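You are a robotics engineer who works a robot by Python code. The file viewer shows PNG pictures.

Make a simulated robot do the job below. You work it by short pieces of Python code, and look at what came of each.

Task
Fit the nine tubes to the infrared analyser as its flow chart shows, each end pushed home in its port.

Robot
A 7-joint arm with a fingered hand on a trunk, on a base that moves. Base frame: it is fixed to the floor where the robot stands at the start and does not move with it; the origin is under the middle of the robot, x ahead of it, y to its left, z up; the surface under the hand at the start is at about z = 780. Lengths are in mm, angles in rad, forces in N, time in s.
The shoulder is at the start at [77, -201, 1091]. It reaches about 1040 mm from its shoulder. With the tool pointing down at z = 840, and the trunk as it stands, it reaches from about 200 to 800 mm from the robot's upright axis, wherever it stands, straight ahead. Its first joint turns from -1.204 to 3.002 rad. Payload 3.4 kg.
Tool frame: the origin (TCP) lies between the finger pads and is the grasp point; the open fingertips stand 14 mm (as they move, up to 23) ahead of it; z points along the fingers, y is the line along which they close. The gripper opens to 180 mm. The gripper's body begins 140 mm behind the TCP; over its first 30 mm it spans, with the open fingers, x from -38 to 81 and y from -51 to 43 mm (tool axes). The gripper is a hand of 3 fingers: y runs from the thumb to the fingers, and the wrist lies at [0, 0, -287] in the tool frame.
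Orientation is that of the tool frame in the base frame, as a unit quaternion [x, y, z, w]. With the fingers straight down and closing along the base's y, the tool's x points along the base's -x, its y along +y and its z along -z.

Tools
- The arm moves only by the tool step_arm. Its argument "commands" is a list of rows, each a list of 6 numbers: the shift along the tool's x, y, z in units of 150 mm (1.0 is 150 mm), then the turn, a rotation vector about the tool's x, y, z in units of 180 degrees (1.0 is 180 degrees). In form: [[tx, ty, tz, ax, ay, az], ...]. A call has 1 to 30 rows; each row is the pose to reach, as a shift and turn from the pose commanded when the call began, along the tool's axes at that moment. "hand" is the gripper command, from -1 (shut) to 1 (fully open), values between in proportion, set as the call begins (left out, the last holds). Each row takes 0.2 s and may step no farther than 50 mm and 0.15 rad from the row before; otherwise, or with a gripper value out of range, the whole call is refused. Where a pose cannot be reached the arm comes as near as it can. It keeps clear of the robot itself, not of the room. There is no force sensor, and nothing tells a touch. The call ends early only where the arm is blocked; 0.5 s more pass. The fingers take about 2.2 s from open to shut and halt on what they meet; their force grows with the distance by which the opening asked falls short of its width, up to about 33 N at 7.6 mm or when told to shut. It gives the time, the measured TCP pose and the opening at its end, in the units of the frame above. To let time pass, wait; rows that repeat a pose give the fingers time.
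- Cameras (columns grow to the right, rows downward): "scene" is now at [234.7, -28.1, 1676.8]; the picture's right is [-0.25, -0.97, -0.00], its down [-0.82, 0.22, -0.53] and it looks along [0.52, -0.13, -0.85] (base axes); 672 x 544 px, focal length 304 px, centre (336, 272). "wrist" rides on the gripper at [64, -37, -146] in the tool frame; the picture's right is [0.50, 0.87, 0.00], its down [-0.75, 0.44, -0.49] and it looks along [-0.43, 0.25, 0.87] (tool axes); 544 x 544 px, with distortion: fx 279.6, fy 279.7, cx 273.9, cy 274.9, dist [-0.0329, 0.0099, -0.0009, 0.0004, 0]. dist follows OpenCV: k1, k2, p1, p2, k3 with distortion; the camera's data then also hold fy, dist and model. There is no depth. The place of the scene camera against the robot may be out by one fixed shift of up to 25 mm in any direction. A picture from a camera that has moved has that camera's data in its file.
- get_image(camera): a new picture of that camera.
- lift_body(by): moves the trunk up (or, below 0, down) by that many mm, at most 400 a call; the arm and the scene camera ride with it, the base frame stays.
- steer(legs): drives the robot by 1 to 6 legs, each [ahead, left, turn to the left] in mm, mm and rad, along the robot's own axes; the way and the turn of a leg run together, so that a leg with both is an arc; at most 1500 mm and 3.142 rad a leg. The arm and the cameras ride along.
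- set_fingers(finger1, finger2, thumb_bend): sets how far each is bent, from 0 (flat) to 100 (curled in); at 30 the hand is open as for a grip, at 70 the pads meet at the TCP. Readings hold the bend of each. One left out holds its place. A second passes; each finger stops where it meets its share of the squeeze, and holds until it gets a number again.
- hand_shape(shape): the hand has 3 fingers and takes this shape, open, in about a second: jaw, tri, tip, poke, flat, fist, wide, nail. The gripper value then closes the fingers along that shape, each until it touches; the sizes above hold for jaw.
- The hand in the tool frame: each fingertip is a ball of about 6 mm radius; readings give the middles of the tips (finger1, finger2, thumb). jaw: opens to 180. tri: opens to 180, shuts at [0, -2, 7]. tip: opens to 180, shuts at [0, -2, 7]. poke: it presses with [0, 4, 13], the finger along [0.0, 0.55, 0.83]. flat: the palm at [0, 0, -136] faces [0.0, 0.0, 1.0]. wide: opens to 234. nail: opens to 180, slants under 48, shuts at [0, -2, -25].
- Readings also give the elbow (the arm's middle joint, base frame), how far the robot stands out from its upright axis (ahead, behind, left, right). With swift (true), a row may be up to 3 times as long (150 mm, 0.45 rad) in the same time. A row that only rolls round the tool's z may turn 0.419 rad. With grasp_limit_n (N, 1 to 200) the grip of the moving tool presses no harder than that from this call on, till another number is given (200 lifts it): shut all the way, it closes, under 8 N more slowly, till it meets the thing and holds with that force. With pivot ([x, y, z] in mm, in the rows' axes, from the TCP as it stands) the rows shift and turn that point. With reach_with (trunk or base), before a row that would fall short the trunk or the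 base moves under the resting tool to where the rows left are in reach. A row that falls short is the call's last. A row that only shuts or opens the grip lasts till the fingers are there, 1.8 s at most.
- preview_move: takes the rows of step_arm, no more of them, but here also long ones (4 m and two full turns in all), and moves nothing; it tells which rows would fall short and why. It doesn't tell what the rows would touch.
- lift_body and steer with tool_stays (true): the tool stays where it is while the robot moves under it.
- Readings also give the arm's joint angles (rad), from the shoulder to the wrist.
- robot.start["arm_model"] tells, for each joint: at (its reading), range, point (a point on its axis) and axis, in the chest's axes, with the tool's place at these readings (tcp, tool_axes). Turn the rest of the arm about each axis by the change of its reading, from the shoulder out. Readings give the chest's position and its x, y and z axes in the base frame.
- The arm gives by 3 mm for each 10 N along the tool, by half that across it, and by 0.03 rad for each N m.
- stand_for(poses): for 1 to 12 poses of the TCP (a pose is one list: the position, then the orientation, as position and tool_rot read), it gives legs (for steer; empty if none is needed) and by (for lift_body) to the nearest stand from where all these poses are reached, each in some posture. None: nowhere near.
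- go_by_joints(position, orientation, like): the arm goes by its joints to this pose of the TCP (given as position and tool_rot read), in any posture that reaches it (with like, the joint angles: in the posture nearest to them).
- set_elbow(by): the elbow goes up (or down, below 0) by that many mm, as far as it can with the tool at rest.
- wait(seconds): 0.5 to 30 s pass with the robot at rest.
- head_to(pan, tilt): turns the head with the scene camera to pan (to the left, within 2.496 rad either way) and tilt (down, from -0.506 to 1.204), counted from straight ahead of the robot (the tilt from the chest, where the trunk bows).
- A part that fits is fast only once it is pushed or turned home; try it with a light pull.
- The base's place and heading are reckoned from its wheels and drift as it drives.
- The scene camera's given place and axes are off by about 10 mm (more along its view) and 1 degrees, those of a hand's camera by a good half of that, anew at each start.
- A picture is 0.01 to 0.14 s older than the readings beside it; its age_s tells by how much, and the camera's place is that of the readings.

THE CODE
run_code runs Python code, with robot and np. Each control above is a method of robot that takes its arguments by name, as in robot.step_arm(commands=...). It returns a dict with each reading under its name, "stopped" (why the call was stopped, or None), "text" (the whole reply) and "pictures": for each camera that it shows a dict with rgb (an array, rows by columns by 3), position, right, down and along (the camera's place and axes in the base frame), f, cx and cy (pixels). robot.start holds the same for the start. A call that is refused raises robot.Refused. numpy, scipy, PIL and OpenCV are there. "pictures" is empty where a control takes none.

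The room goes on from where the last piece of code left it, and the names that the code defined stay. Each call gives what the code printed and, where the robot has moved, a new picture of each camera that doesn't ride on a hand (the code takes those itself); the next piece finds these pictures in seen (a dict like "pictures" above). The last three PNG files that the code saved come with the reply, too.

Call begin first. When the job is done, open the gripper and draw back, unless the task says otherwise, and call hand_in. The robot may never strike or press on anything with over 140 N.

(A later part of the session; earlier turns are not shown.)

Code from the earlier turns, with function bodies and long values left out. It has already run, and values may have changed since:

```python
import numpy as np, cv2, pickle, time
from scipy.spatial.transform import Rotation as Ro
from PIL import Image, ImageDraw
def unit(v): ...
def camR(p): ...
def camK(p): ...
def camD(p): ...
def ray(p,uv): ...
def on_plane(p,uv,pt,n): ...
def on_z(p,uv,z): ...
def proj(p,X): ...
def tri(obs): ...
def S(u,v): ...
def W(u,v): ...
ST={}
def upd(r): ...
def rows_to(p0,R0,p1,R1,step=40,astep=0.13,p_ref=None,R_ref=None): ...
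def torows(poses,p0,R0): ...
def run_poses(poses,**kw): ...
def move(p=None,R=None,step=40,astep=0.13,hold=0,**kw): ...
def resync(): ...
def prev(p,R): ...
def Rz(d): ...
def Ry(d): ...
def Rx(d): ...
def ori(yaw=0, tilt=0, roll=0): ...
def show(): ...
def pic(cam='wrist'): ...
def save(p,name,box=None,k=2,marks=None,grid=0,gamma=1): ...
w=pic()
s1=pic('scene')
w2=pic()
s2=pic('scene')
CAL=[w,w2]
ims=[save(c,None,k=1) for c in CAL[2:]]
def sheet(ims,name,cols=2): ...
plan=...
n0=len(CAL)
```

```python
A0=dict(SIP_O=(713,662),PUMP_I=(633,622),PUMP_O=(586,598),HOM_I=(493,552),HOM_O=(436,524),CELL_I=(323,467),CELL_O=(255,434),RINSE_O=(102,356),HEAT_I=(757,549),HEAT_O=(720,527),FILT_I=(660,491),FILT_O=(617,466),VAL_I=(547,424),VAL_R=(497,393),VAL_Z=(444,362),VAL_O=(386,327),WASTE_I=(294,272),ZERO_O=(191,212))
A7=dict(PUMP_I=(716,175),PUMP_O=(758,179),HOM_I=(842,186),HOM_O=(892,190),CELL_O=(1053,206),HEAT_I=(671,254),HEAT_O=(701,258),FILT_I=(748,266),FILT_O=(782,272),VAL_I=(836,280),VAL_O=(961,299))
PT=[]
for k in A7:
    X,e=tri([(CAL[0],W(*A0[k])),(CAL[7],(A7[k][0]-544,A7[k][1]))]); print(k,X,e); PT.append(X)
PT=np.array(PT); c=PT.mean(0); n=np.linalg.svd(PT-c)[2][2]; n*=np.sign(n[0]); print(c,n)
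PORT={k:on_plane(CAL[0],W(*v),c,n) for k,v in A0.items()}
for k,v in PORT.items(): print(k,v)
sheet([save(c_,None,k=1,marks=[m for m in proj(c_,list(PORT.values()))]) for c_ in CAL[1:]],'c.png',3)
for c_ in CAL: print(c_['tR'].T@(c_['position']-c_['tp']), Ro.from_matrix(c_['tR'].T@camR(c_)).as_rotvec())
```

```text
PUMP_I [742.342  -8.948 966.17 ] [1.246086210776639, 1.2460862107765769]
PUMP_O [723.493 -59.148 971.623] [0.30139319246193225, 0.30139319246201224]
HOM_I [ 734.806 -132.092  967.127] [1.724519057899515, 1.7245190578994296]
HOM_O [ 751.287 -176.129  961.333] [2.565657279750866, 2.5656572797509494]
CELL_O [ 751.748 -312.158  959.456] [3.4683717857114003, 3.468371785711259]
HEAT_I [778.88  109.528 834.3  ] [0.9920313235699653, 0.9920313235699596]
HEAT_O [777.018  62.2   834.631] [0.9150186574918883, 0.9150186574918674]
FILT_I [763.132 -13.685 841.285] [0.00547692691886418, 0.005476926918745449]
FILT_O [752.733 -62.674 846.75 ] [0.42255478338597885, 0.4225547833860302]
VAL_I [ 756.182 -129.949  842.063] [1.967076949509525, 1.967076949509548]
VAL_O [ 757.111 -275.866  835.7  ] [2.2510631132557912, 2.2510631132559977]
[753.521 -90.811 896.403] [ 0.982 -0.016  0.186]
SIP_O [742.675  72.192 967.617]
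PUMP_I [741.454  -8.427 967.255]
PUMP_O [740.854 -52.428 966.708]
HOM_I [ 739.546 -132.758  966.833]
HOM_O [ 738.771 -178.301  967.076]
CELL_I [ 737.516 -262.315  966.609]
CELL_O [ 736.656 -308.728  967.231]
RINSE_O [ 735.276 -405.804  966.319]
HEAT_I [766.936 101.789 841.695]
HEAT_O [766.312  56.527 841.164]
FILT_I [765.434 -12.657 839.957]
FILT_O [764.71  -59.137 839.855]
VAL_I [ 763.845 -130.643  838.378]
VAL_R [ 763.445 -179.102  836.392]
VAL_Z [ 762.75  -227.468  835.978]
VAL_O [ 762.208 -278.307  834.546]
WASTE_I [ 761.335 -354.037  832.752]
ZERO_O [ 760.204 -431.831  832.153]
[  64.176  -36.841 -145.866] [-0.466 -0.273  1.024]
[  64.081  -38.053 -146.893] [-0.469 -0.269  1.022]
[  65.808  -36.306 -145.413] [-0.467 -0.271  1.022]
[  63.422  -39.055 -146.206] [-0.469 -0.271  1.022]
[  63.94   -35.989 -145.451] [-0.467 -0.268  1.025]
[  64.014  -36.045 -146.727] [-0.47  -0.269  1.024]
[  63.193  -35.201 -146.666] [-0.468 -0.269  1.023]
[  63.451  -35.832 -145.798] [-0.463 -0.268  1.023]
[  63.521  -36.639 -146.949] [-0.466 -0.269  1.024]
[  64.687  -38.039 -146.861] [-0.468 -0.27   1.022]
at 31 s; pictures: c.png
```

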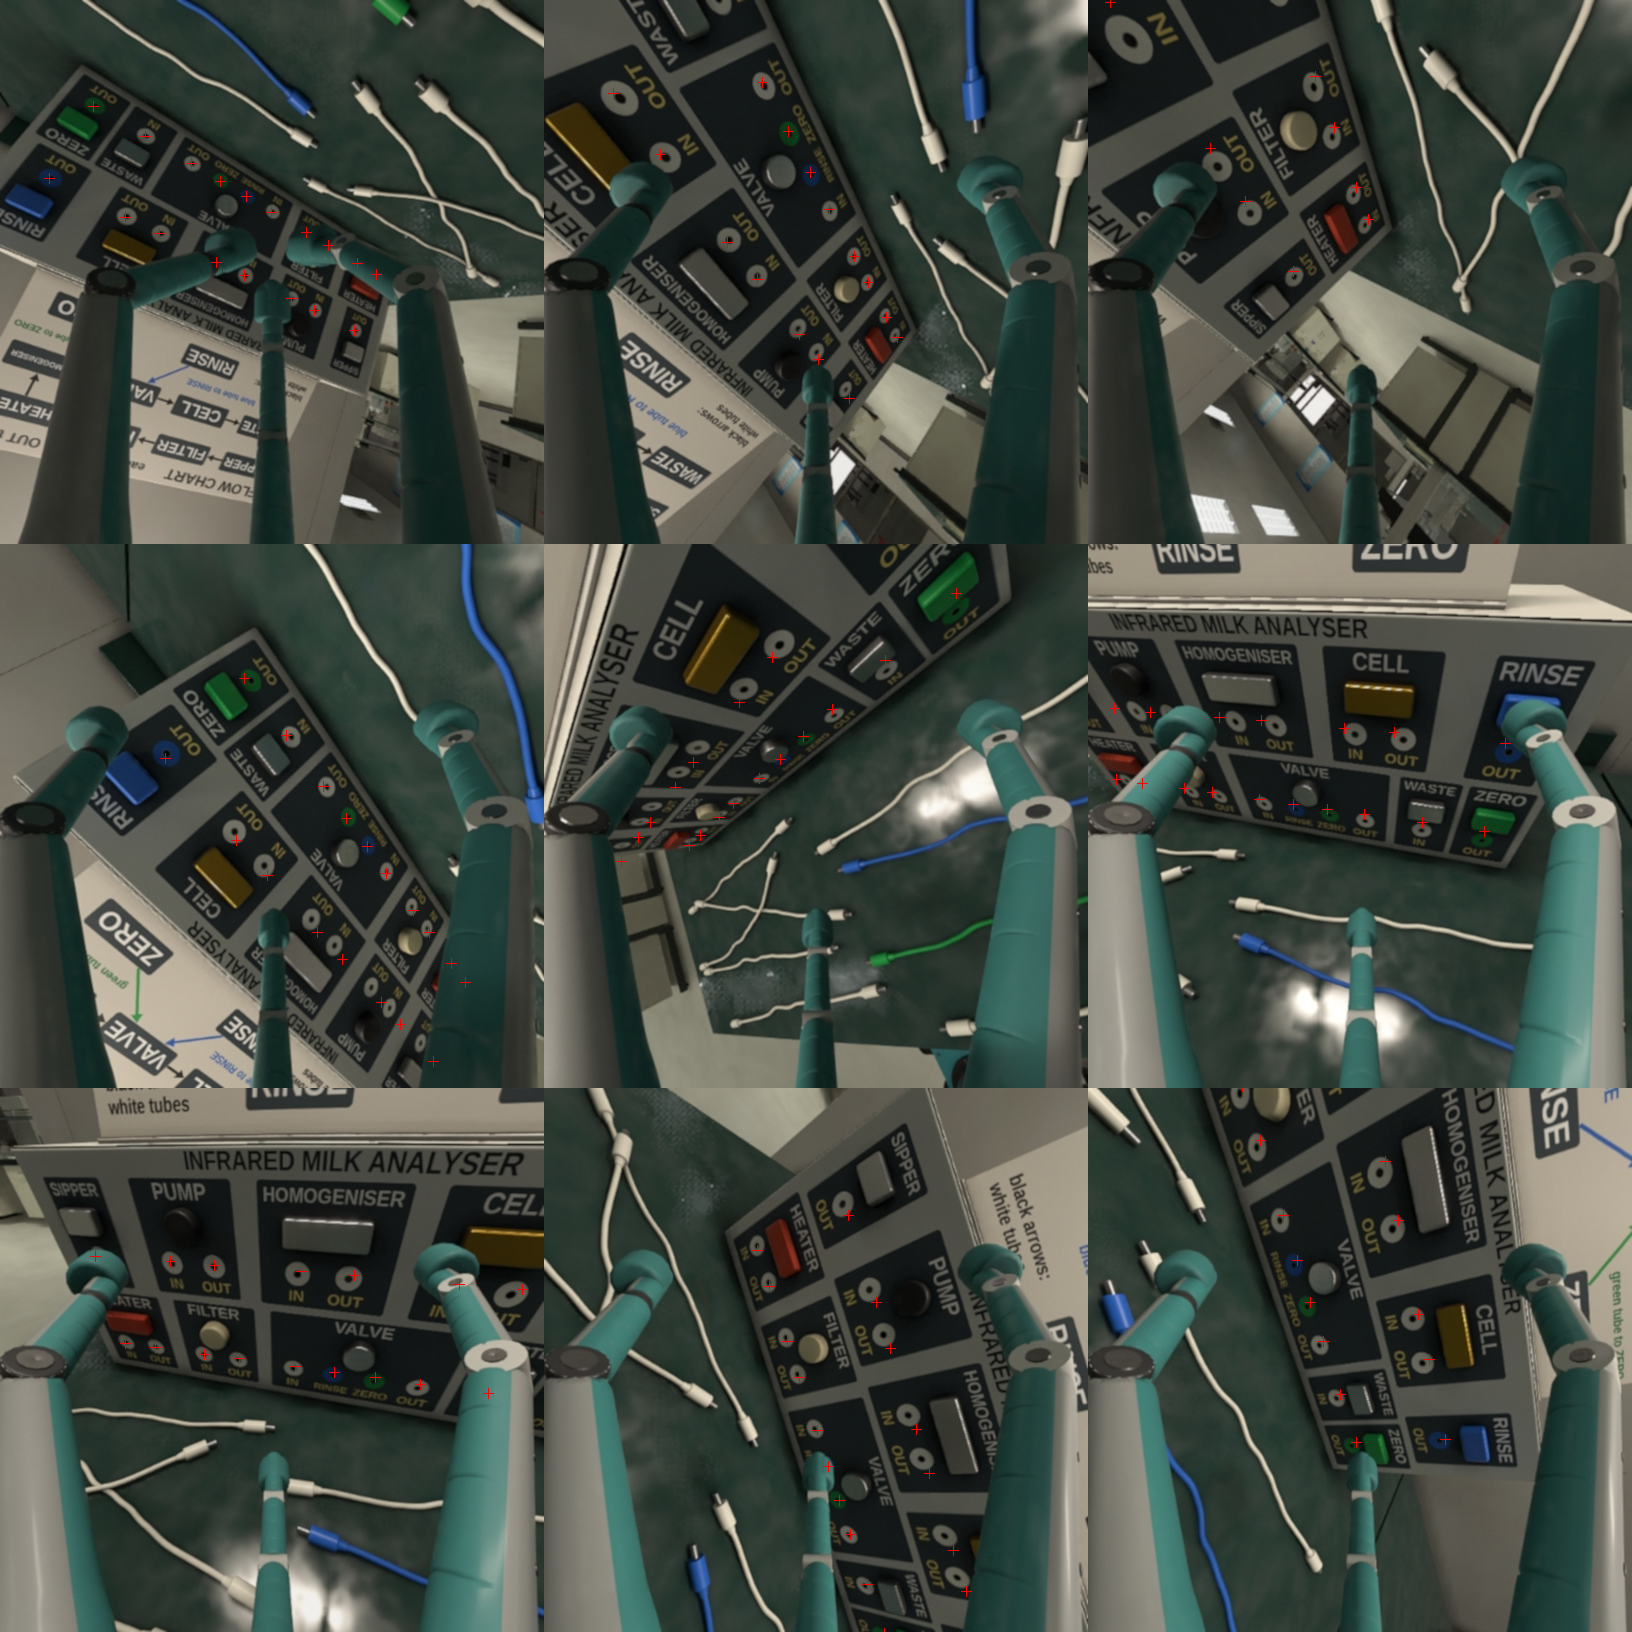

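```python
lib3=r'''
from scipy.optimize import least_squares
def rectify(p,c,ax,ay,hx,hy,res=0.25):
    xs=np.arange(-hx,hx+1e-6,res); ys=np.arange(-hy,hy+1e-6,res)
    G=np.array(c)[None,None]+xs[None,:,None]*np.array(ax)+ys[:,None,None]*np.array(ay)
    Xc=(G-p['position'])@camR(p)
    z=np.maximum(Xc[...,2],1); x=Xc[...,0]/z; y=Xc[...,1]/z; k=camD(p); r2=x*x+y*y
    f=1+k[0]*r2+k[1]*r2*r2
    xd=x*f+2*k[2]*x*y+k[3]*(r2+2*x*x); yd=y*f+k[2]*(r2+2*y*y)+2*k[3]*x*y
    K=camK(p)
    return cv2.remap(p['rgb'],(K[0,0]*xd+K[0,2]).astype(np.float32),(K[1,1]*yd+K[1,2]).astype(np.float32),cv2.INTER_CUBIC)
def ring_find(p,X,name,ay=np.array([0,-1.,0]),az=np.array([0,0,-1.]),search=14,ro=11.5,ri=3.6):
    res=0.25;H=ro+3
    im=rectify(p,X,ay,az,H+search,H+search,res).astype(np.float32)
    if name in('RINSE_O','VAL_R'): g=im[...,2]-0.3*im[...,0]
    elif name in('ZERO_O','VAL_Z'): g=im[...,1]-0.3*im[...,0]
    else: g=im.min(2)
    xs=np.arange(-H,H+1e-6,res); rr=np.hypot(*np.meshgrid(xs,xs))
    T=cv2.GaussianBlur(((rr<ro)&(rr>ri)).astype(np.float32),(0,0),3)
    M=cv2.matchTemplate(g,T,cv2.TM_CCOEFF_NORMED,mask=(rr<H).astype(np.float32))
    M=np.nan_to_num(M,nan=0,posinf=0,neginf=0)
    j,i=np.unravel_index(M.argmax(),M.shape)
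    Y=X+ay*(i*res-search)+az*(j*res-search)
    return Y,float(M.max())
'''
open('lib3.py','w').write(lib3); exec(lib3)
PORT={k:on_plane(CAL[0],W(*v),[765,0,0],[1,0,0]) for k,v in A0.items()}
def detect(cams,search,thr=0.85):
    obs=[]
    for i,c_ in enumerate(cams):
        for k,X in PORT.items():
            uv=proj(c_,X)
            if not(12<uv[0]<532 and 12<uv[1]<532) or (X-c_['position'])@c_['along']<50: continue
            Y,sc=ring_find(c_,X,k,search=search)
            if sc>thr: obs.append((i,k,proj(c_,Y),sc))
    return obs
OBS=detect(CAL,16)
print(len(OBS),np.round([o[3] for o in OBS],2))
names=list(PORT)
def corr(c_,x,mode):
    d=dict(c_)
    if mode=='cam':
        Rc=camR(c_); P=c_['position']+Rc@x[:3]; Rn=Rc@Ro.from_rotvec(x[3:6]).as_matrix()
    else:
        Rc=c_['tR']@RC0; P=c_['tp']+c_['tR']@TC0+Rc@x[:3]; Rn=Rc@Ro.from_rotvec(x[3:6]).as_matrix()
    d['position']=P; d['right'],d['down'],d['along']=Rn.T
    return d
TC0=np.mean([c_['tR'].T@(c_['position']-c_['tp']) for c_ in CAL],0); RC0=Ro.from_matrix([c_['tR'].T@camR(c_) for c_ in CAL]).mean().as_matrix()
def ba(mode,OBS):
    def f(x):
        cs=[corr(c_,x,mode) for c_ in CAL]; Pn=x[6:].reshape(-1,3)
        return np.concatenate([proj(cs[i],Pn[names.index(k)])-uv for i,k,uv,_ in OBS])
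    x0=np.r_[np.zeros(6),np.array([PORT[k] for k in names]).ravel()]
    r=least_squares(f,x0,loss='soft_l1',f_scale=1)
    print(mode,r.x[:3],np.degrees(r.x[3:6]),'rms',np.sqrt(np.mean(r.fun**2)),np.median(abs(r.fun)))
    return r
for mode in('tool','cam'):
    r=ba(mode,OBS)
for k,X in zip(names,r.x[6:].reshape(-1,3)): print(k,X,sum(o[1]==k for o in OBS))
```

```text
120 [0.97 0.97 0.97 0.97 0.96 0.92 0.91 0.88 0.96 0.96 0.97 0.97 0.96 0.96 0.96 0.92 0.87 0.87 0.97 0.97 0.96 0.92 0.9  0.88 0.96 0.96 0.96 0.91 0.87 0.88 0.95
 0.98 0.98 0.98 0.96 0.92 0.87 0.95 0.96 0.98 0.98 0.97 0.97 0.95 0.89 0.97 0.99 0.95 0.97 0.96 0.97 0.98 0.98 0.86 0.96 0.97 0.98 0.97 0.94 0.91 0.97 0.97
 0.97 0.97 0.96 0.92 0.86 0.91 0.94 0.96 0.97 0.89 0.91 0.94 0.94 0.91 0.97 0.98 0.96 0.9  0.86 0.89 0.97 0.96 0.95 0.95 0.92 0.86 0.99 0.98 0.96 0.94 0.96
 0.96 0.97 0.98 0.96 0.96 0.93 0.89 0.99 0.99 0.97 0.95 0.92 0.87 0.98 0.98 0.98 0.97 0.95 0.88 0.96 0.94 0.87 0.98 0.96 0.96 0.95 0.89]
tool [ 3.039 -7.042 -2.811] [-0.601 -0.448  0.45 ] rms 0.407700920230457 0.28174231170109465
cam [ 3.257 -6.467 -2.843] [-0.553 -0.511  0.774] rms 0.6101109249834616 0.4054366682649686
SIP_O [787.625 103.712 955.893] 6
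PUMP_I [782.278  10.469 955.167] 9
PUMP_O [778.016 -39.243 955.244] 7
HOM_I [ 771.525 -128.458  954.97 ] 10
HOM_O [ 767.792 -178.317  954.506] 8
CELL_I [ 760.685 -267.829  954.195] 8
CELL_O [ 756.097 -317.488  954.37 ] 5
RINSE_O [ 684.05  -382.836  973.31 ] 2
HEAT_I [791.081 120.177 830.948] 5
HEAT_O [787.59   70.674 830.458] 5
FILT_I [781.295  -4.073 830.635] 7
FILT_O [777.308 -53.676 830.52 ] 9
VAL_I [ 771.764 -128.179  830.102] 9
VAL_R [ 767.951 -177.92   830.046] 7
VAL_Z [ 763.762 -227.927  829.829] 8
VAL_O [ 760.11  -277.558  829.76 ] 9
WASTE_I [ 750.921 -352.084  831.71 ] 4
ZERO_O [1098.127 -628.652  616.836] 2
at 31 s; pictures: none, as the robot has not moved
```

```python
r=ba('tool',OBS); XC=r.x[:6].copy()
Pn=dict(zip(names,r.x[6:].reshape(-1,3)))
good=[k for k in names if k not in('RINSE_O','ZERO_O','WASTE_I')]
a=np.polyfit([Pn[k][1] for k in good],[Pn[k][0] for k in good],1); print(a)
NIN=unit([1,-a[0],0]); P0=np.array([a[1],0,0]); AY=np.cross(NIN,[0,0,1.])
cs=[corr(c_,XC,'tool') for c_ in CAL]
for k in names: PORT[k]=Pn[k] if k in good else on_plane(cs[0],W(*A0[k]),P0,NIN)
def detect(cams,search,thr=0.85):
    obs=[]
    for i,c_ in enumerate(cams):
        for k,X in PORT.items():
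            uv=proj(c_,X)
            if not(12<uv[0]<532 and 12<uv[1]<532) or (X-c_['position'])@c_['along']<50: continue
            Y,sc=ring_find(c_,X,k,ay=AY,search=search)
            if sc>thr: obs.append((i,k,proj(c_,Y),sc))
    return obs
OBS=detect(cs,3,0.87); print(len(OBS))
top=lambda k: PORT[k][2]>900
def unpack(x):
    th,d,z0,z1=x[6:10]; n=np.array([np.cos(th),np.sin(th),0]); ay=np.cross(n,[0,0,1.])
    return {k:n*d+ay*x[10+i]+np.array([0,0,z1 if top(k) else z0]) for i,k in enumerate(names)},n,ay
def f(x):
    cs=[corr(c_,x,'tool') for c_ in CAL]; Pn,_,_=unpack(x)
    return np.concatenate([proj(cs[i],Pn[k])-uv for i,k,uv,_ in OBS])
x0=np.r_[XC,np.arctan2(NIN[1],NIN[0]),P0@NIN,830,955,[PORT[k]@AY for k in names]]
r=least_squares(f,x0,loss='soft_l1',f_scale=0.5); print(r.x[:3],np.degrees(r.x[3:7]),r.x[7:10],np.sqrt(np.mean(r.fun**2)))
cov=np.linalg.inv(r.jac.T@r.jac)*0.4**2; print(np.sqrt(np.diag(cov))[:11])
XC=r.x[:6].copy(); PORT,NIN,AY=unpack(r.x); PD=r.x[7]; PYAW=np.degrees(r.x[6])
for i,k in enumerate(names): print(k,PORT[k],round(r.x[10+i],1))
res=r.fun.reshape(-1,2)
for i in range(len(CAL)): 
    m=np.array([o[0]==i for o in OBS]); print(i,res[m].mean(0),res[m].std(0))
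TC=TC0+RC0@XC[:3]; RC=RC0@Ro.from_rotvec(XC[3:6]).as_matrix(); print(TC,RC)
def fix(c_):
    d=dict(c_); d['position']=c_['tp']+c_['tR']@TC; d['right'],d['down'],d['along']=(c_['tR']@RC).T; return d
def intool(c_):
    d=dict(c_); d['position']=TC.copy(); d['right'],d['down'],d['along']=RC.T; return d
def wp():
    return fix(pic('wrist'))
cs=[fix(c_) for c_ in CAL]
ims=[Image.fromarray(rectify(cs[i],[620,-100,787],[0,-1,0],[-1,0,0],150,120,0.4)) for i in (0,2,7,9)]
sheet(ims,'c.png')
Image.fromarray(rectify(cs[1],NIN*PD+AY*100+[0,0,910],AY,[0,0,-1],340,140,0.5)).save('panel.png')
```

```text
tool [ 3.039 -7.042 -2.811] [-0.601 -0.448  0.45 ] rms 0.407700920230457 0.28174231170109465
[  0.07 780.6 ]
133
[ 2.956 -7.113 -2.739] [-0.614 -0.447  0.497 -4.149] [779.067 830.306 954.978] 0.43807893687012217
[0.26  0.334 0.267 0.001 0.001 0.    0.001 0.304 0.198 0.166 0.844]
SIP_O [788.78  105.692 954.978] -162.5
PUMP_I [781.962  11.685 954.978] -68.2
PUMP_O [778.362 -37.94  954.978] -18.5
HOM_I [ 771.85  -127.719  954.978] 71.5
HOM_O [ 768.224 -177.709  954.978] 121.7
CELL_I [ 761.725 -267.306  954.978] 211.5
CELL_O [ 758.1   -317.29   954.978] 261.6
RINSE_O [ 750.839 -417.388  954.978] 362.0
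HEAT_I [789.832 120.193 830.306] -177.0
HEAT_O [786.223  70.434 830.306] -127.1
FILT_I [780.85   -3.644 830.306] -52.9
FILT_O [777.227 -53.595 830.306] -2.8
VAL_I [ 771.83  -127.999  830.306] 71.8
VAL_R [ 768.217 -177.802  830.306] 121.8
VAL_Z [ 764.589 -227.823  830.306] 171.9
VAL_O [ 760.987 -277.485  830.306] 221.7
WASTE_I [ 755.55  -352.439  830.306] 296.9
ZERO_O [ 750.108 -427.471  830.306] 372.1
0 [0.205 0.227] [0.151 0.12 ]
1 [-0.238  0.797] [0.126 0.147]
2 [ 0.467 -0.472] [0.123 0.433]
3 [-0.431  0.561] [0.448 0.41 ]
4 [-0.293 -0.41 ] [0.15  0.237]
5 [0.192 0.169] [0.247 0.221]
6 [-0.301 -0.193] [0.313 0.165]
7 [0.461 0.227] [0.317 0.286]
8 [-0.005  0.139] [0.337 0.196]
9 [-0.195 -0.479] [0.179 0.264]
[  72.037  -38.008 -145.159] [[ 0.49  -0.753 -0.439]
 [ 0.872  0.425  0.244]
 [ 0.002 -0.502  0.865]]
at 31 s; pictures: c.png, panel.png
```

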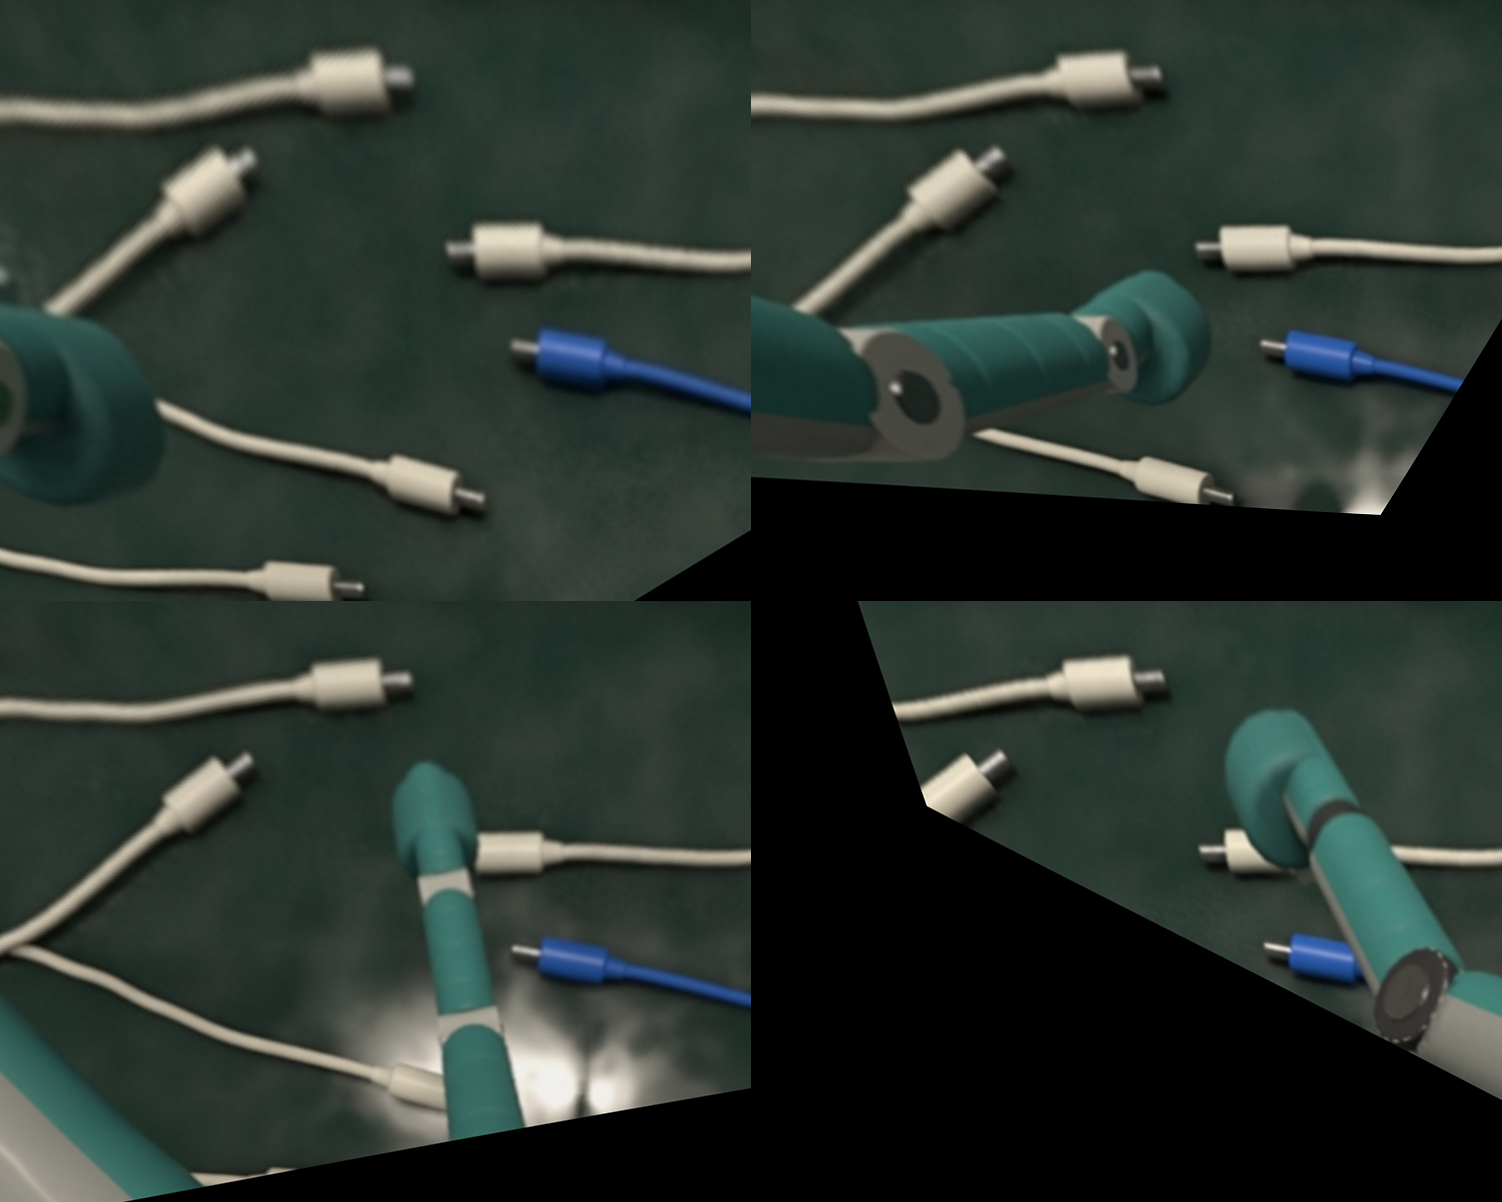

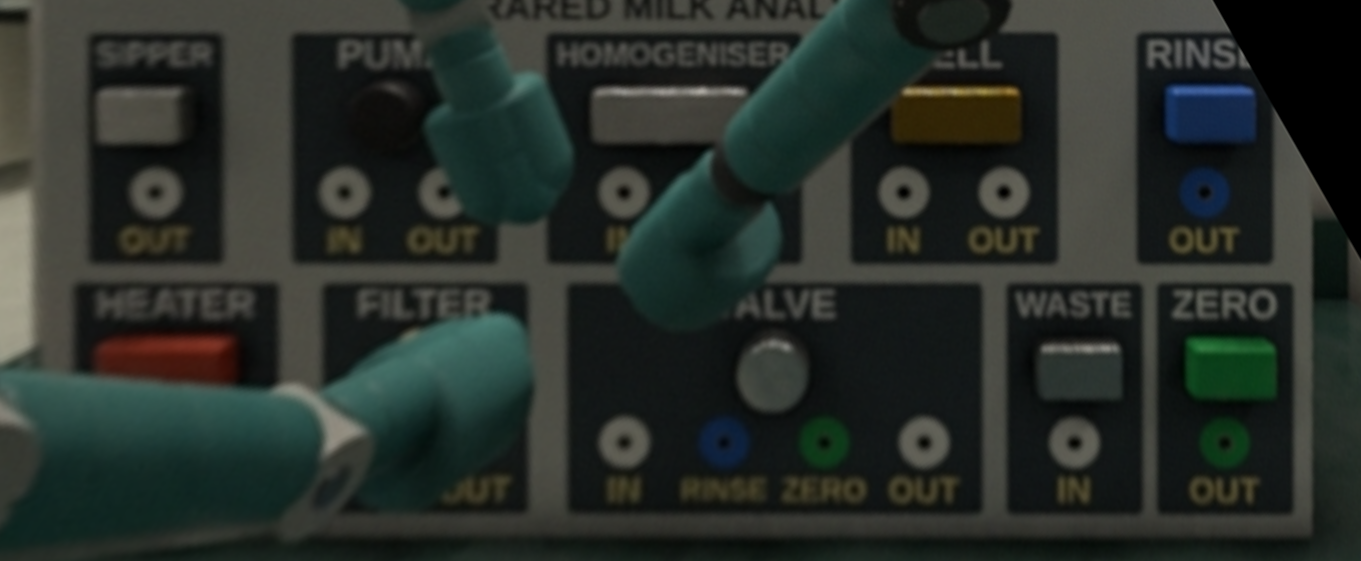

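```python
P,R=[560,-300,1020],ori(0,25,-150)
print(prev(P,R)); move(P,R); show()
SUR=[wp()]
FP={}
for b in (55,62,66,70):
    r=upd(robot.set_fingers(finger1=b,finger2=b,thumb_bend=b)); robot.wait(seconds=1); c_=wp(); print(b,ST['r']['fingertips'],ST['r']['grip_width'],ST['r']['bend']); FP[b]=c_
ims=[]
for b,c_ in FP.items():
    im=Image.fromarray(rectify(intool(c_),[0,-25,-40],[0,1,0],[0,0,1],50,70,0.2)); d=ImageDraw.Draw(im)
    for y in range(-70,30,10):
        for z in range(-110,31,10):
            u,v=(y+75)*5,(z+110)*5; d.ellipse([u-1,v-1,u+1,v+1],fill=(255,255,0) if y and z else (255,0,0))
    t=c_['tips'][2]; u,v=(t[1]+75)*5,(t[2]+110)*5; d.ellipse([u-30,v-30,u+30,v+30],outline=(255,0,0))
    ims.append(im)
sheet(ims,'c.png',4)
save(FP[66],'w.png',marks=proj(intool(FP[66]),FP[66]['tips']))
```

```text
every row is in reach
fingertips at the last pose, as now bent (base frame): [[606.0, -382.0, 1036.0], [474.0, -299.0, 974.0], [606.0, -215.0, 1036.0]]
p [ 558.7 -298.8 1021.6] z [ 0.421  0.    -0.907] w 179.9 bend [30.0, 30.0, 30.0] tips [[84.4, 48.5, 6.9], [-84.6, 47.7, 7.3], [0.2, -96.5, 7.3]] q [1.47, 1.04, -0.565, 1.948, -1.792, 2.009, -0.37] elbow [282.2, -522.5, 1059.0] t 33.8
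55 [[34.9, 20.5, 6.4], [-34.7, 20.2, 6.8], [-0.2, -39.4, 6.7]] 55.1 [55.0, 55.0, 55.0]
62 [[20.9, 11.4, 7.0], [-21.6, 11.9, 6.7], [0.0, -23.8, 6.8]] 27.5 [62.0, 62.0, 62.0]
66 [[13.2, 8.3, 6.8], [-12.8, 8.2, 5.9], [0.2, -15.1, 7.6]] 11.4 [66.0, 66.0, 66.0]
70 [[6.5, 3.0, 7.2], [-6.0, 4.1, 7.6], [-0.2, -6.7, 7.8]] 0.0 [70.0, 70.0, 70.0]
at 42 s; pictures: scene, w.png
```

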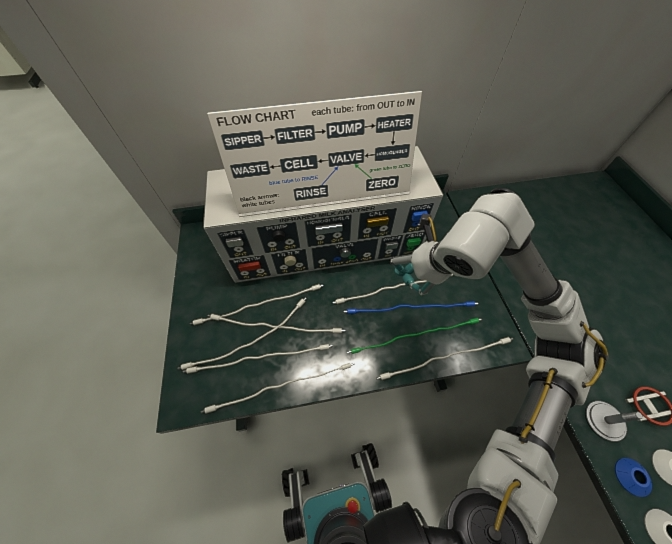

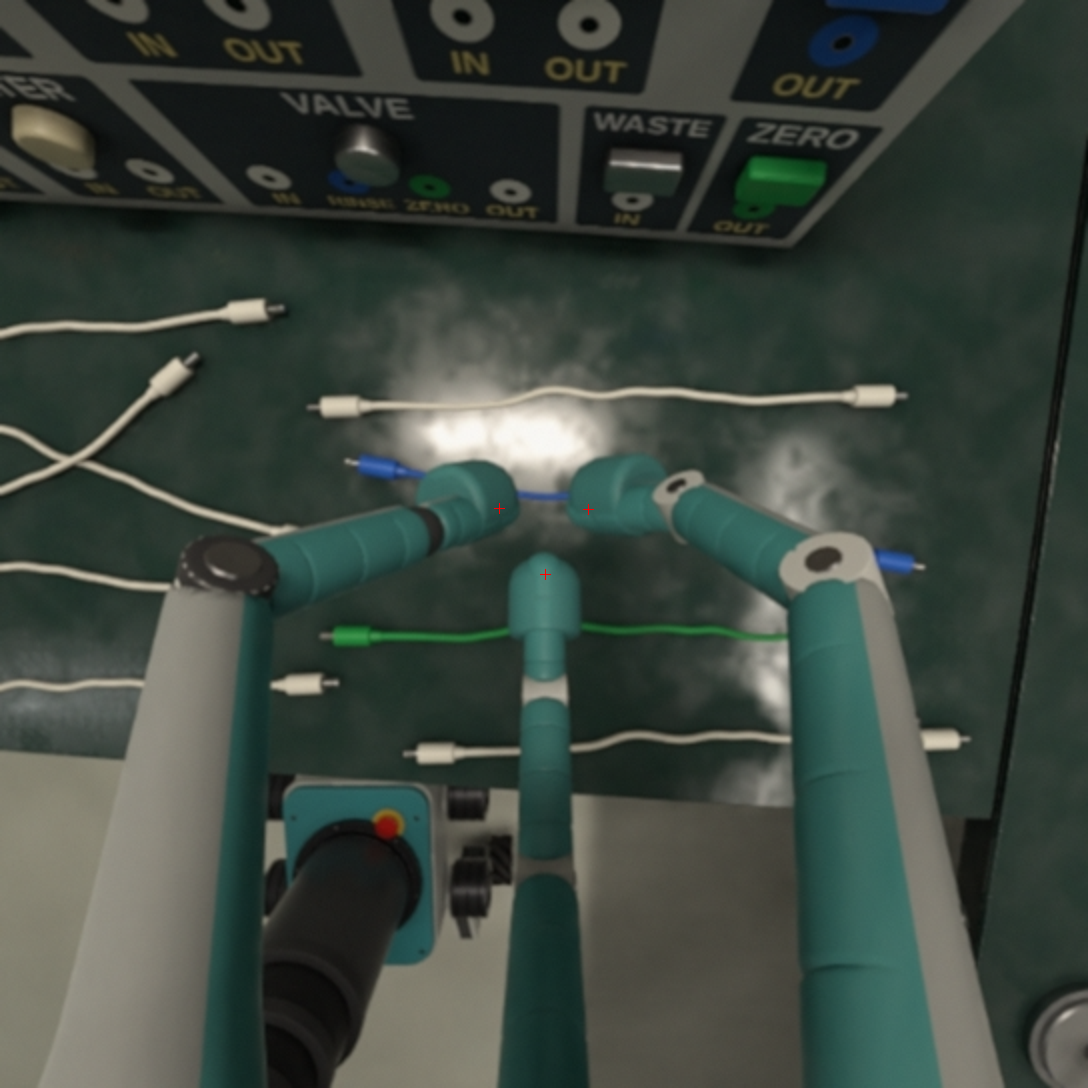

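```python
sheet(ims[:1]+ims[2:],'c.png',3)
Image.fromarray(rectify(FP[70],[570,-250,787],[0,-1,0],[-1,0,0],350,230,0.5)).save('t.png')
save(FP[70],'w.png',box=(170,190,380,400),k=5,marks=proj(intool(FP[70]),FP[70]['tips']))
```

```text
at 42 s; pictures: c.png, t.png, w.png
```

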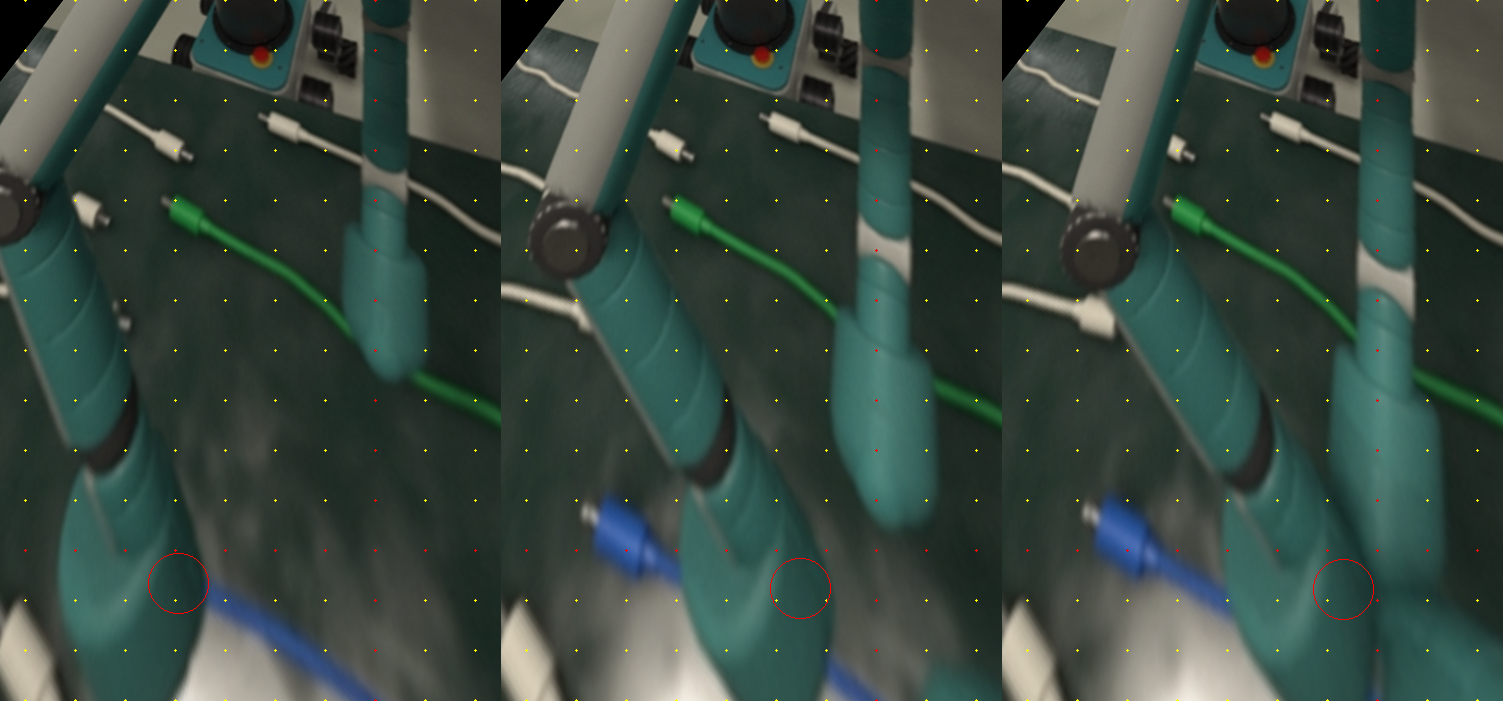

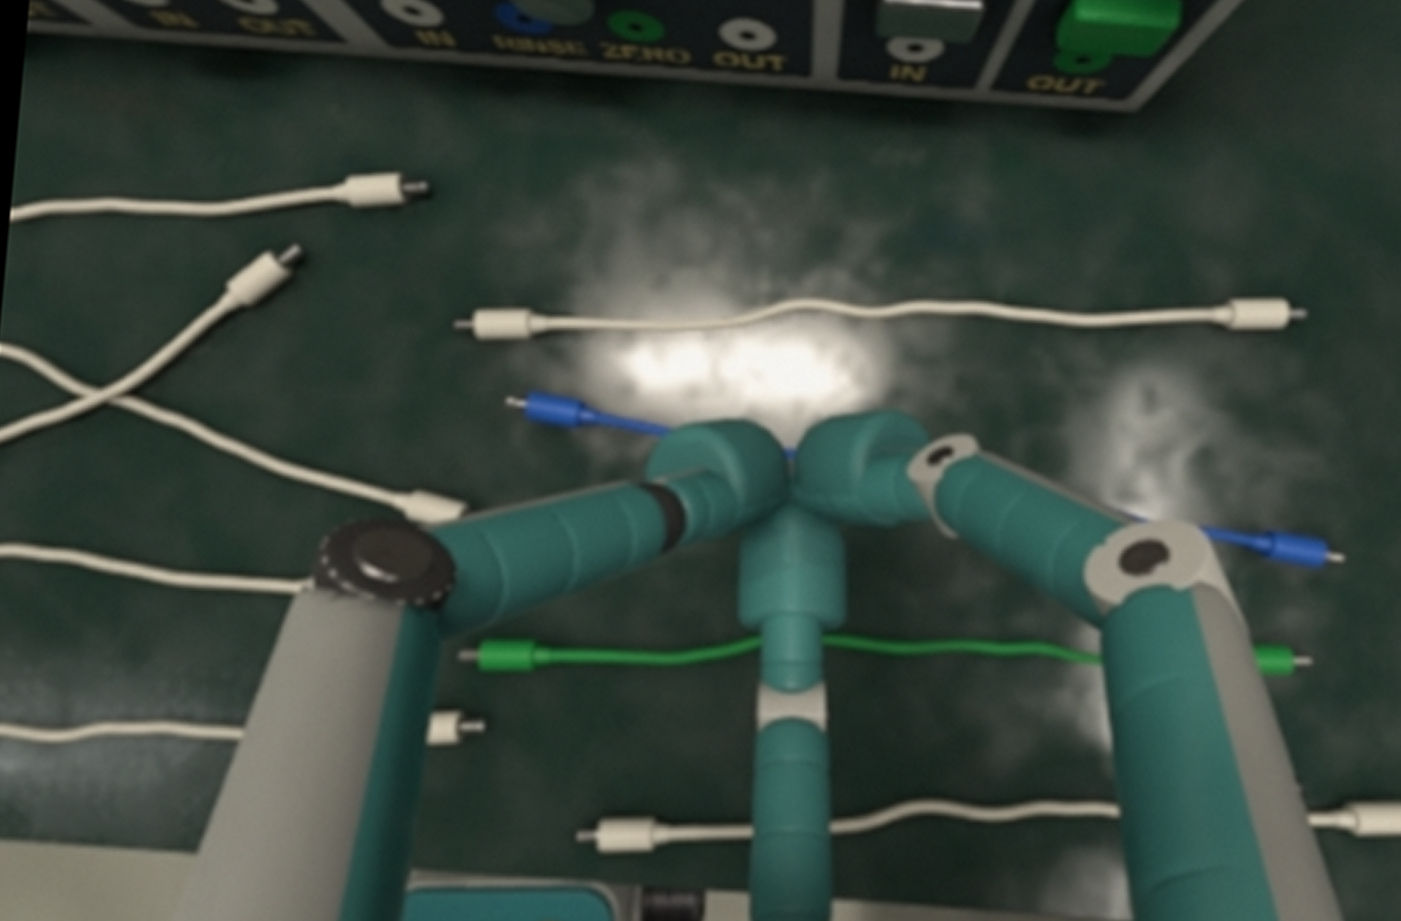

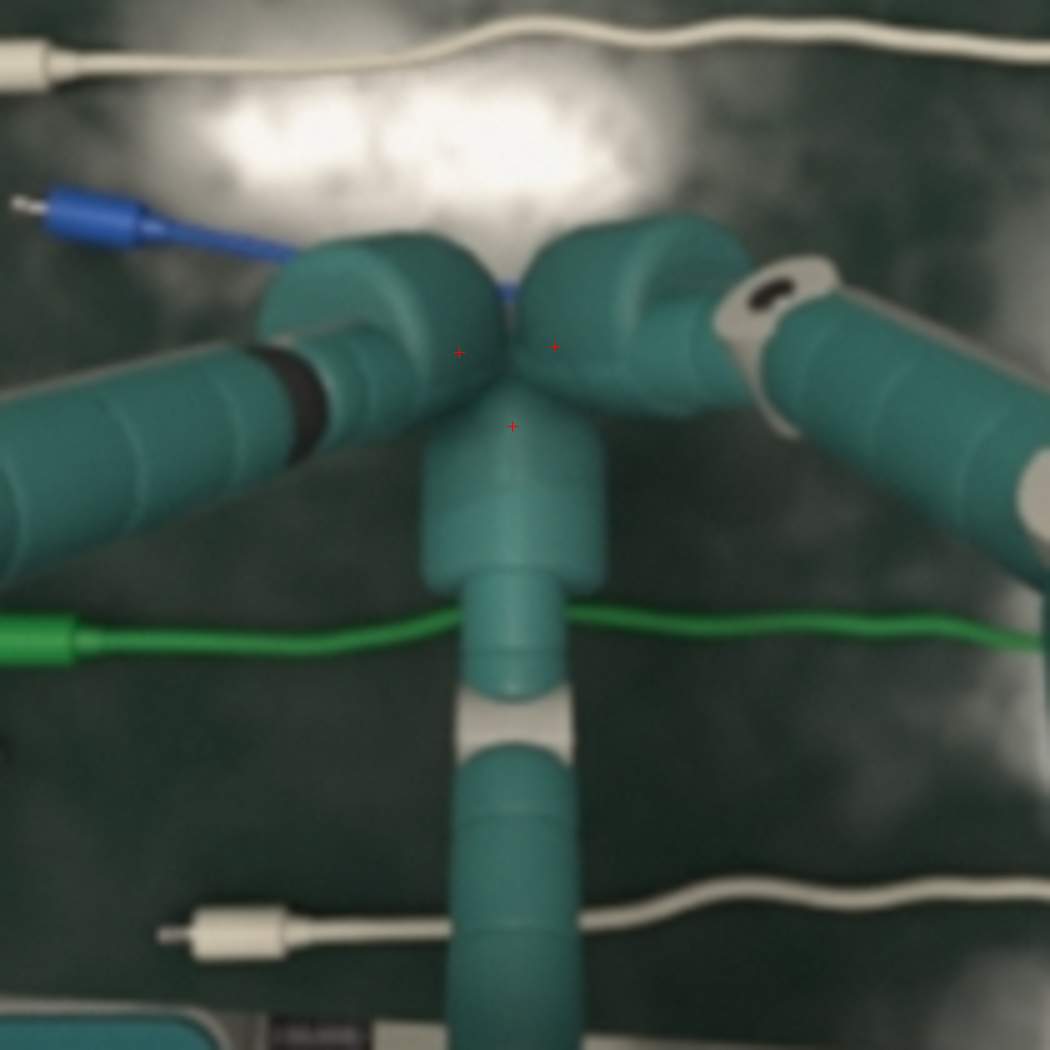

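```python
lib4=r'''
AM=robot.start['arm_model']; QA=np.array(AM['at']); QR=np.array(AM['range']); JP=np.array(AM['point']); JA=np.array([unit(a) for a in AM['axis']])
T0=np.array(AM['tcp']); TA=Ro.from_matrix(np.array(AM['tool_axes']).T).as_matrix()
def chest(): 
    r=ST['r']; return np.array(r['chest position']),Ro.from_matrix(np.array(r['chest axes']).T).as_matrix()
def rot(a,t):
    K=np.array([[0,-a[2],a[1]],[a[2],0,-a[0]],[-a[1],a[0],0]]); return np.eye(3)+np.sin(t)*K+(1-np.cos(t))*K@K
def fk(q,ch=None,full=False):
    t,R=chest() if ch is None else ch
    pts=[];axs=[]
    for i in range(7):
        pts.append(t+R@JP[i]); axs.append(R@JA[i])
        Ri=rot(JA[i],q[i]-QA[i]); t=t+R@(JP[i]-Ri@JP[i]); R=R@Ri
    p=t+R@T0; Rt=R@TA
    return (p,Rt,np.array(pts),np.array(axs)) if full else (p,Rt)
def ik(p,R,q0,ch=None,it=60,margin=0.03):
    ch=chest() if ch is None else ch
    q=np.clip(np.array(q0,float),QR[:,0]+margin,QR[:,1]-margin)
    for _ in range(it):
        pc,Rc,pts,axs=fk(q,ch,True)
        e=np.r_[(p-pc)/300,Ro.from_matrix(R@Rc.T).as_rotvec()]
        if np.linalg.norm(e)<1e-3: return q
        J=np.r_[np.cross(axs,pc-pts).T/300,axs.T]
        for _2 in range(3):
            dq=J.T@np.linalg.solve(J@J.T+1e-3*np.eye(6),e)
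            bad=((q<=QR[:,0]+margin+1e-6)&(dq<0))|((q>=QR[:,1]-margin-1e-6)&(dq>0))
            if not bad.any(): break
            J[:,bad]=0
        dq*=min(1,0.4/max(1e-9,abs(dq).max()))
        q=np.clip(q+dq,QR[:,0]+margin,QR[:,1]-margin)
    return None
def iks(p,R,n=25,ch=None,seed=0):
    rng=np.random.default_rng(seed); out=[]
    for _ in range(n):
        q=ik(np.array(p,float),R,rng.uniform(QR[:,0],QR[:,1]),ch)
        if q is not None: out.append((float(np.minimum(q-QR[:,0],QR[:,1]-q).min()),q,fk(q,ch,True)[2][3]))
    return sorted(out,key=lambda o:-o[0])
'''
open('lib4.py','w').write(lib4); exec(lib4)
print(fk(ST['r']['joint angles'])[0],ST['p'],fk(ST['r']['joint angles'],full=True)[2],ST['r']['chest position'])
for roll in (30,150,-90):
  for P,yaw in [([637,-140,790],90),([640,-540,790],-90),([545,-110,790],-80),([600,300,790],90),([760,100,830],-4),([730,-420,830],-4),([730,-420,955],-4),([760,100,955],-4)]:
    o=[s for s in iks(P,ori(yaw,50,roll),16) if s[2][2]>900]
    print(roll,P,yaw,len(o),*( (round(o[0][0],2),o[0][1],o[0][2].round()) if o else ()))
for b in (66,75,85,100):
    r=upd(robot.set_fingers(finger1=50,finger2=b,thumb_bend=50)); robot.wait(seconds=1); c_=wp(); print(b,ST['r']['fingertips'],ST['r']['bend']); FP[b+1000]=c_
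sheet([save(FP[b+1000],None,k=1) for b in (66,75,85,100)],'c.png')
```

```text
[ 554.251 -295.706 1025.02 ] [ 558.5 -298.7 1021.9] [[  76.07  -128.585 1091.103]
 [  76.031 -203.585 1090.98 ]
 [ 132.035 -303.112 1073.913]
 [ 284.646 -526.741 1056.068]
 [ 359.054 -484.492 1137.493]
 [ 431.637 -295.37  1284.749]
 [ 455.131 -295.398 1235.029]] [61.0, -5.8, 1094.4]
30 [637, -140, 790] 90 5 0.91 [ 1.527  0.971 -1.656  1.348 -0.713  1.081  0.534] [ 312. -503. 1031.]
30 [640, -540, 790] -90 8 0.16 [ 1.638  0.914 -1.56   1.375 -2.424  1.852 -2.232] [ 335. -489. 1059.]
30 [545, -110, 790] -80 1 0.03 [ 1.892  0.098 -2.002  1.492 -1.738  1.977 -1.464] [ 460. -212. 1128.]
30 [600, 300, 790] 90 4 0.57 [ 1.408  0.173 -1.418  1.223 -1.361  0.825  1.317] [ 439. -238.  962.]
30 [760, 100, 830] -4 6 0.48 [ 1.542  0.174 -1.657  1.681  0.469 -1.529  0.613] [ 451. -239. 1005.]
30 [730, -420, 830] -4 11 0.54 [ 0.605  1.008 -0.146  1.764 -2.326  1.126  2.433] [ 189. -526.  912.]
30 [730, -420, 955] -4 9 0.57 [ 0.908  1.063 -0.217  1.762 -2.209  1.346  2.431] [ 227. -536.  965.]
30 [760, 100, 955] -4 4 0.18 [ 1.91   0.159 -1.515  1.449 -2.288  1.482 -2.822] [ 457. -233. 1150.]
150 [637, -140, 790] 90 10 0.56 [ 0.958  0.797 -0.581  1.68   1.784 -1.446  0.082] [ 291. -466.  906.]
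150 [640, -540, 790] -90 5 0.15 [-0.985  2.414  0.559  1.7    1.225 -1.503 -2.687] [ 362. -447. 1180.]
150 [545, -110, 790] -80 2 0.21 [ 2.137 -0.072 -2.354  1.493 -1.41   1.657  0.632] [ 440. -153. 1210.]
150 [600, 300, 790] 90 3 0.3 [ 2.015  0.039 -2.109  1.533  2.567 -0.275  0.234] [ 453. -191. 1172.]
150 [760, 100, 830] -4 4 0.42 [ 2.053  0.024 -2.042  1.419 -2.141  1.136 -0.368] [ 449. -184. 1188.]
150 [730, -420, 830] -4 8 0.61 [ 0.742  1.161 -0.407  1.754 -2.256  1.006 -1.621] [ 188. -551.  965.]
150 [730, -420, 955] -4 9 0.68 [ 0.942  1.105 -0.287  1.758 -2.18   1.308 -1.729] [ 222. -543.  979.]
150 [760, 100, 955] -4 4 0.56 [ 1.953  0.155 -1.572  1.443 -2.242  1.447 -0.7  ] [ 454. -231. 1164.]
-90 [637, -140, 790] 90 6 0.74 [ 1.632  0.97  -1.824  1.363 -0.611  1.035 -1.616] [ 316. -503. 1051.]
-90 [640, -540, 790] -90 5 0.11 [-1.042  2.407  0.749  1.32  -1.935  1.523  2.167] [ 367. -446. 1168.]
-90 [545, -110, 790] -80 0
-90 [600, 300, 790] 90 3 0.57 [ 1.718  0.168 -1.956  1.286 -0.711  0.498 -1.03 ] [ 460. -238. 1062.]
-90 [760, 100, 830] -4 1 0.46 [ 1.99   0.061 -1.952  1.427 -2.208  1.199  1.68 ] [ 455. -197. 1167.]
-90 [730, -420, 830] -4 4 0.7 [ 1.579  1.329 -1.463  1.744 -2.162  0.774  0.727] [ 198. -570. 1071.]
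-90 [730, -420, 955] -4 6 0.78 [ 1.937  1.335 -1.58   1.736 -1.948  0.958  0.585] [ 195. -570. 1111.]
-90 [760, 100, 955] -4 2 0.47 [ 2.245  0.068 -1.975  1.414 -1.929  1.167  1.555] [ 424. -200. 1259.]
66 [[44.3, 25.9, 7.1], [-13.0, 8.3, 7.2], [-0.2, -50.6, 6.7]] [50.0, 66.0, 50.0]
75 [[44.3, 25.9, 7.1], [6.2, -4.7, -1.9], [-0.2, -52.5, 7.2]] [50.0, 75.0, 50.0]
85 [[44.3, 25.9, 7.1], [26.5, -15.4, -25.1], [-0.2, -52.5, 7.2]] [50.0, 84.0, 50.0]
100 [[44.3, 25.9, 7.1], [37.5, -21.5, -69.2], [-0.2, -52.5, 7.2]] [50.0, 100.0, 50.0]
at 50 s; pictures: scene, c.png
```

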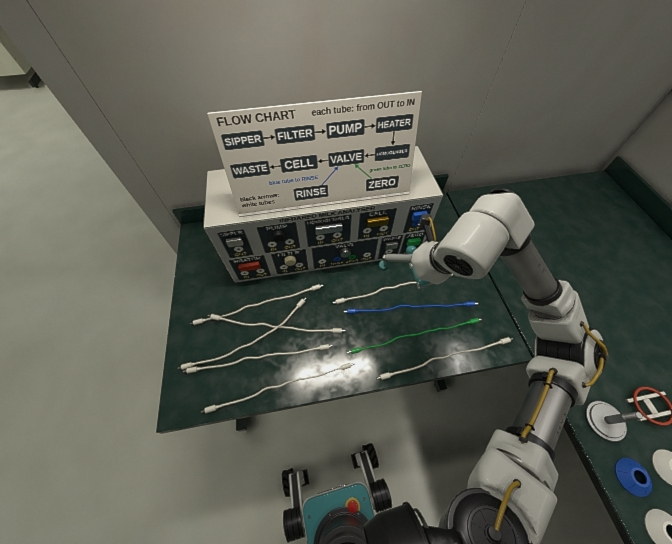

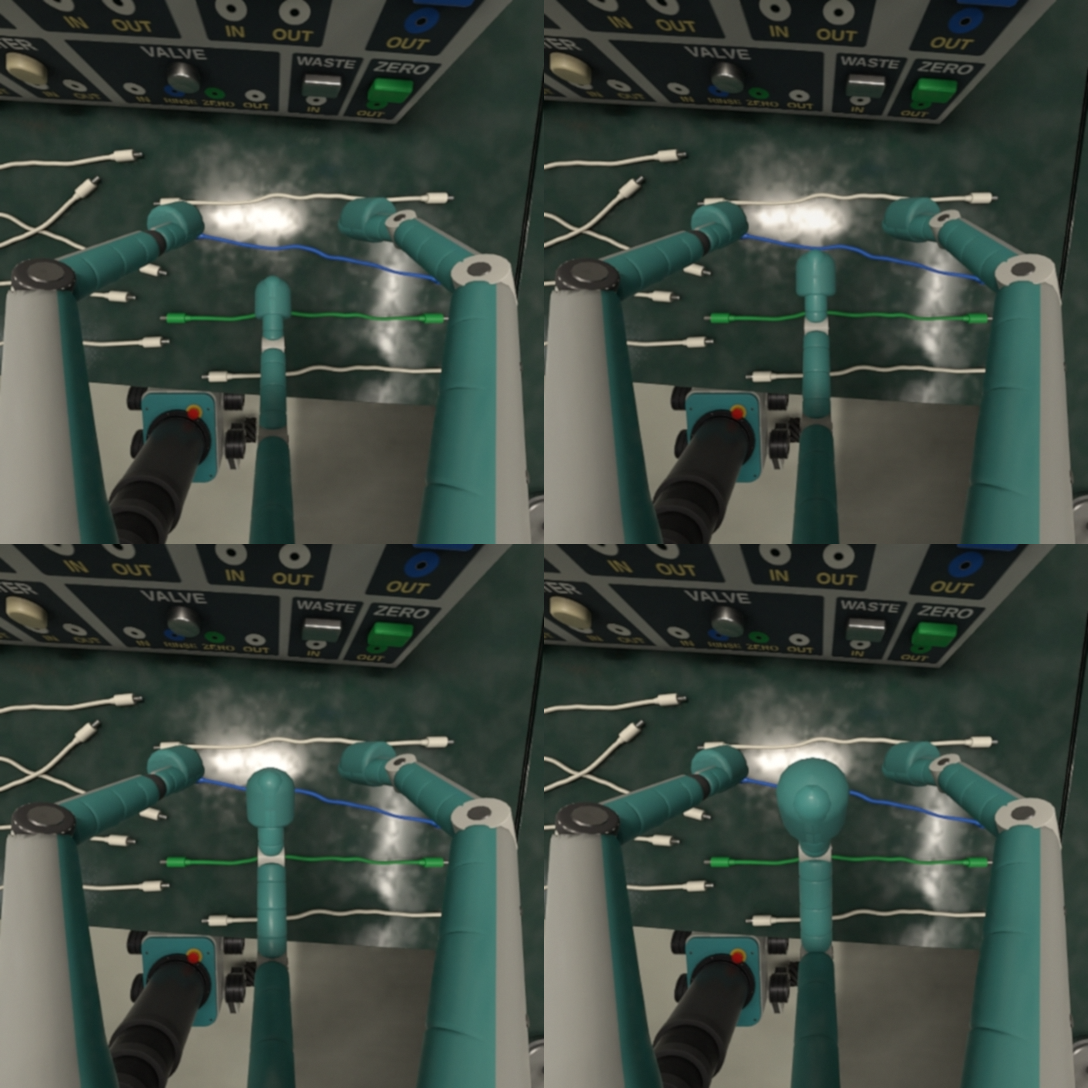

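```python
c0=chest()
tests=[([637,-140,790],90),([640,-540,790],-90),([545,-110,790],-80),([500,-300,790],-110),([500,0,790],130),([600,300,790],90),([450,-100,790],180),([760,100,830],-4),([730,-420,830],-4),([730,-420,955],-4),([760,100,955],-4)]
for h in (150,300):
  ch=(c0[0]+[0,0,h],c0[1])
  for roll in (-90,150):
    out=[]
    for P,yaw in tests:
        o=[s for s in iks(P,ori(yaw,50,roll),14,ch) if s[2][2]>900]
        out.append(round(o[0][0],2) if o else None)
    print(h,roll,out)
```

```text
150 -90 [0.75, 0.27, 0.09, 0.09, 0.58, 0.39, 0.03, 0.29, 0.59, 0.65, 0.46]
150 150 [0.48, 0.41, 0.04, 0.04, 0.7, 0.39, 0.24, 0.31, 0.13, 0.58, 0.37]
300 -90 [0.54, 0.28, 0.24, 0.2, 0.65, 0.28, 0.29, 0.06, 1.11, 0.69, 0.21]
300 150 [0.59, 0.22, 0.06, 0.3, 0.73, 0.29, 0.25, 0.03, 0.75, 0.16, 0.28]
at 50 s; pictures: none, as the robot has not moved
```

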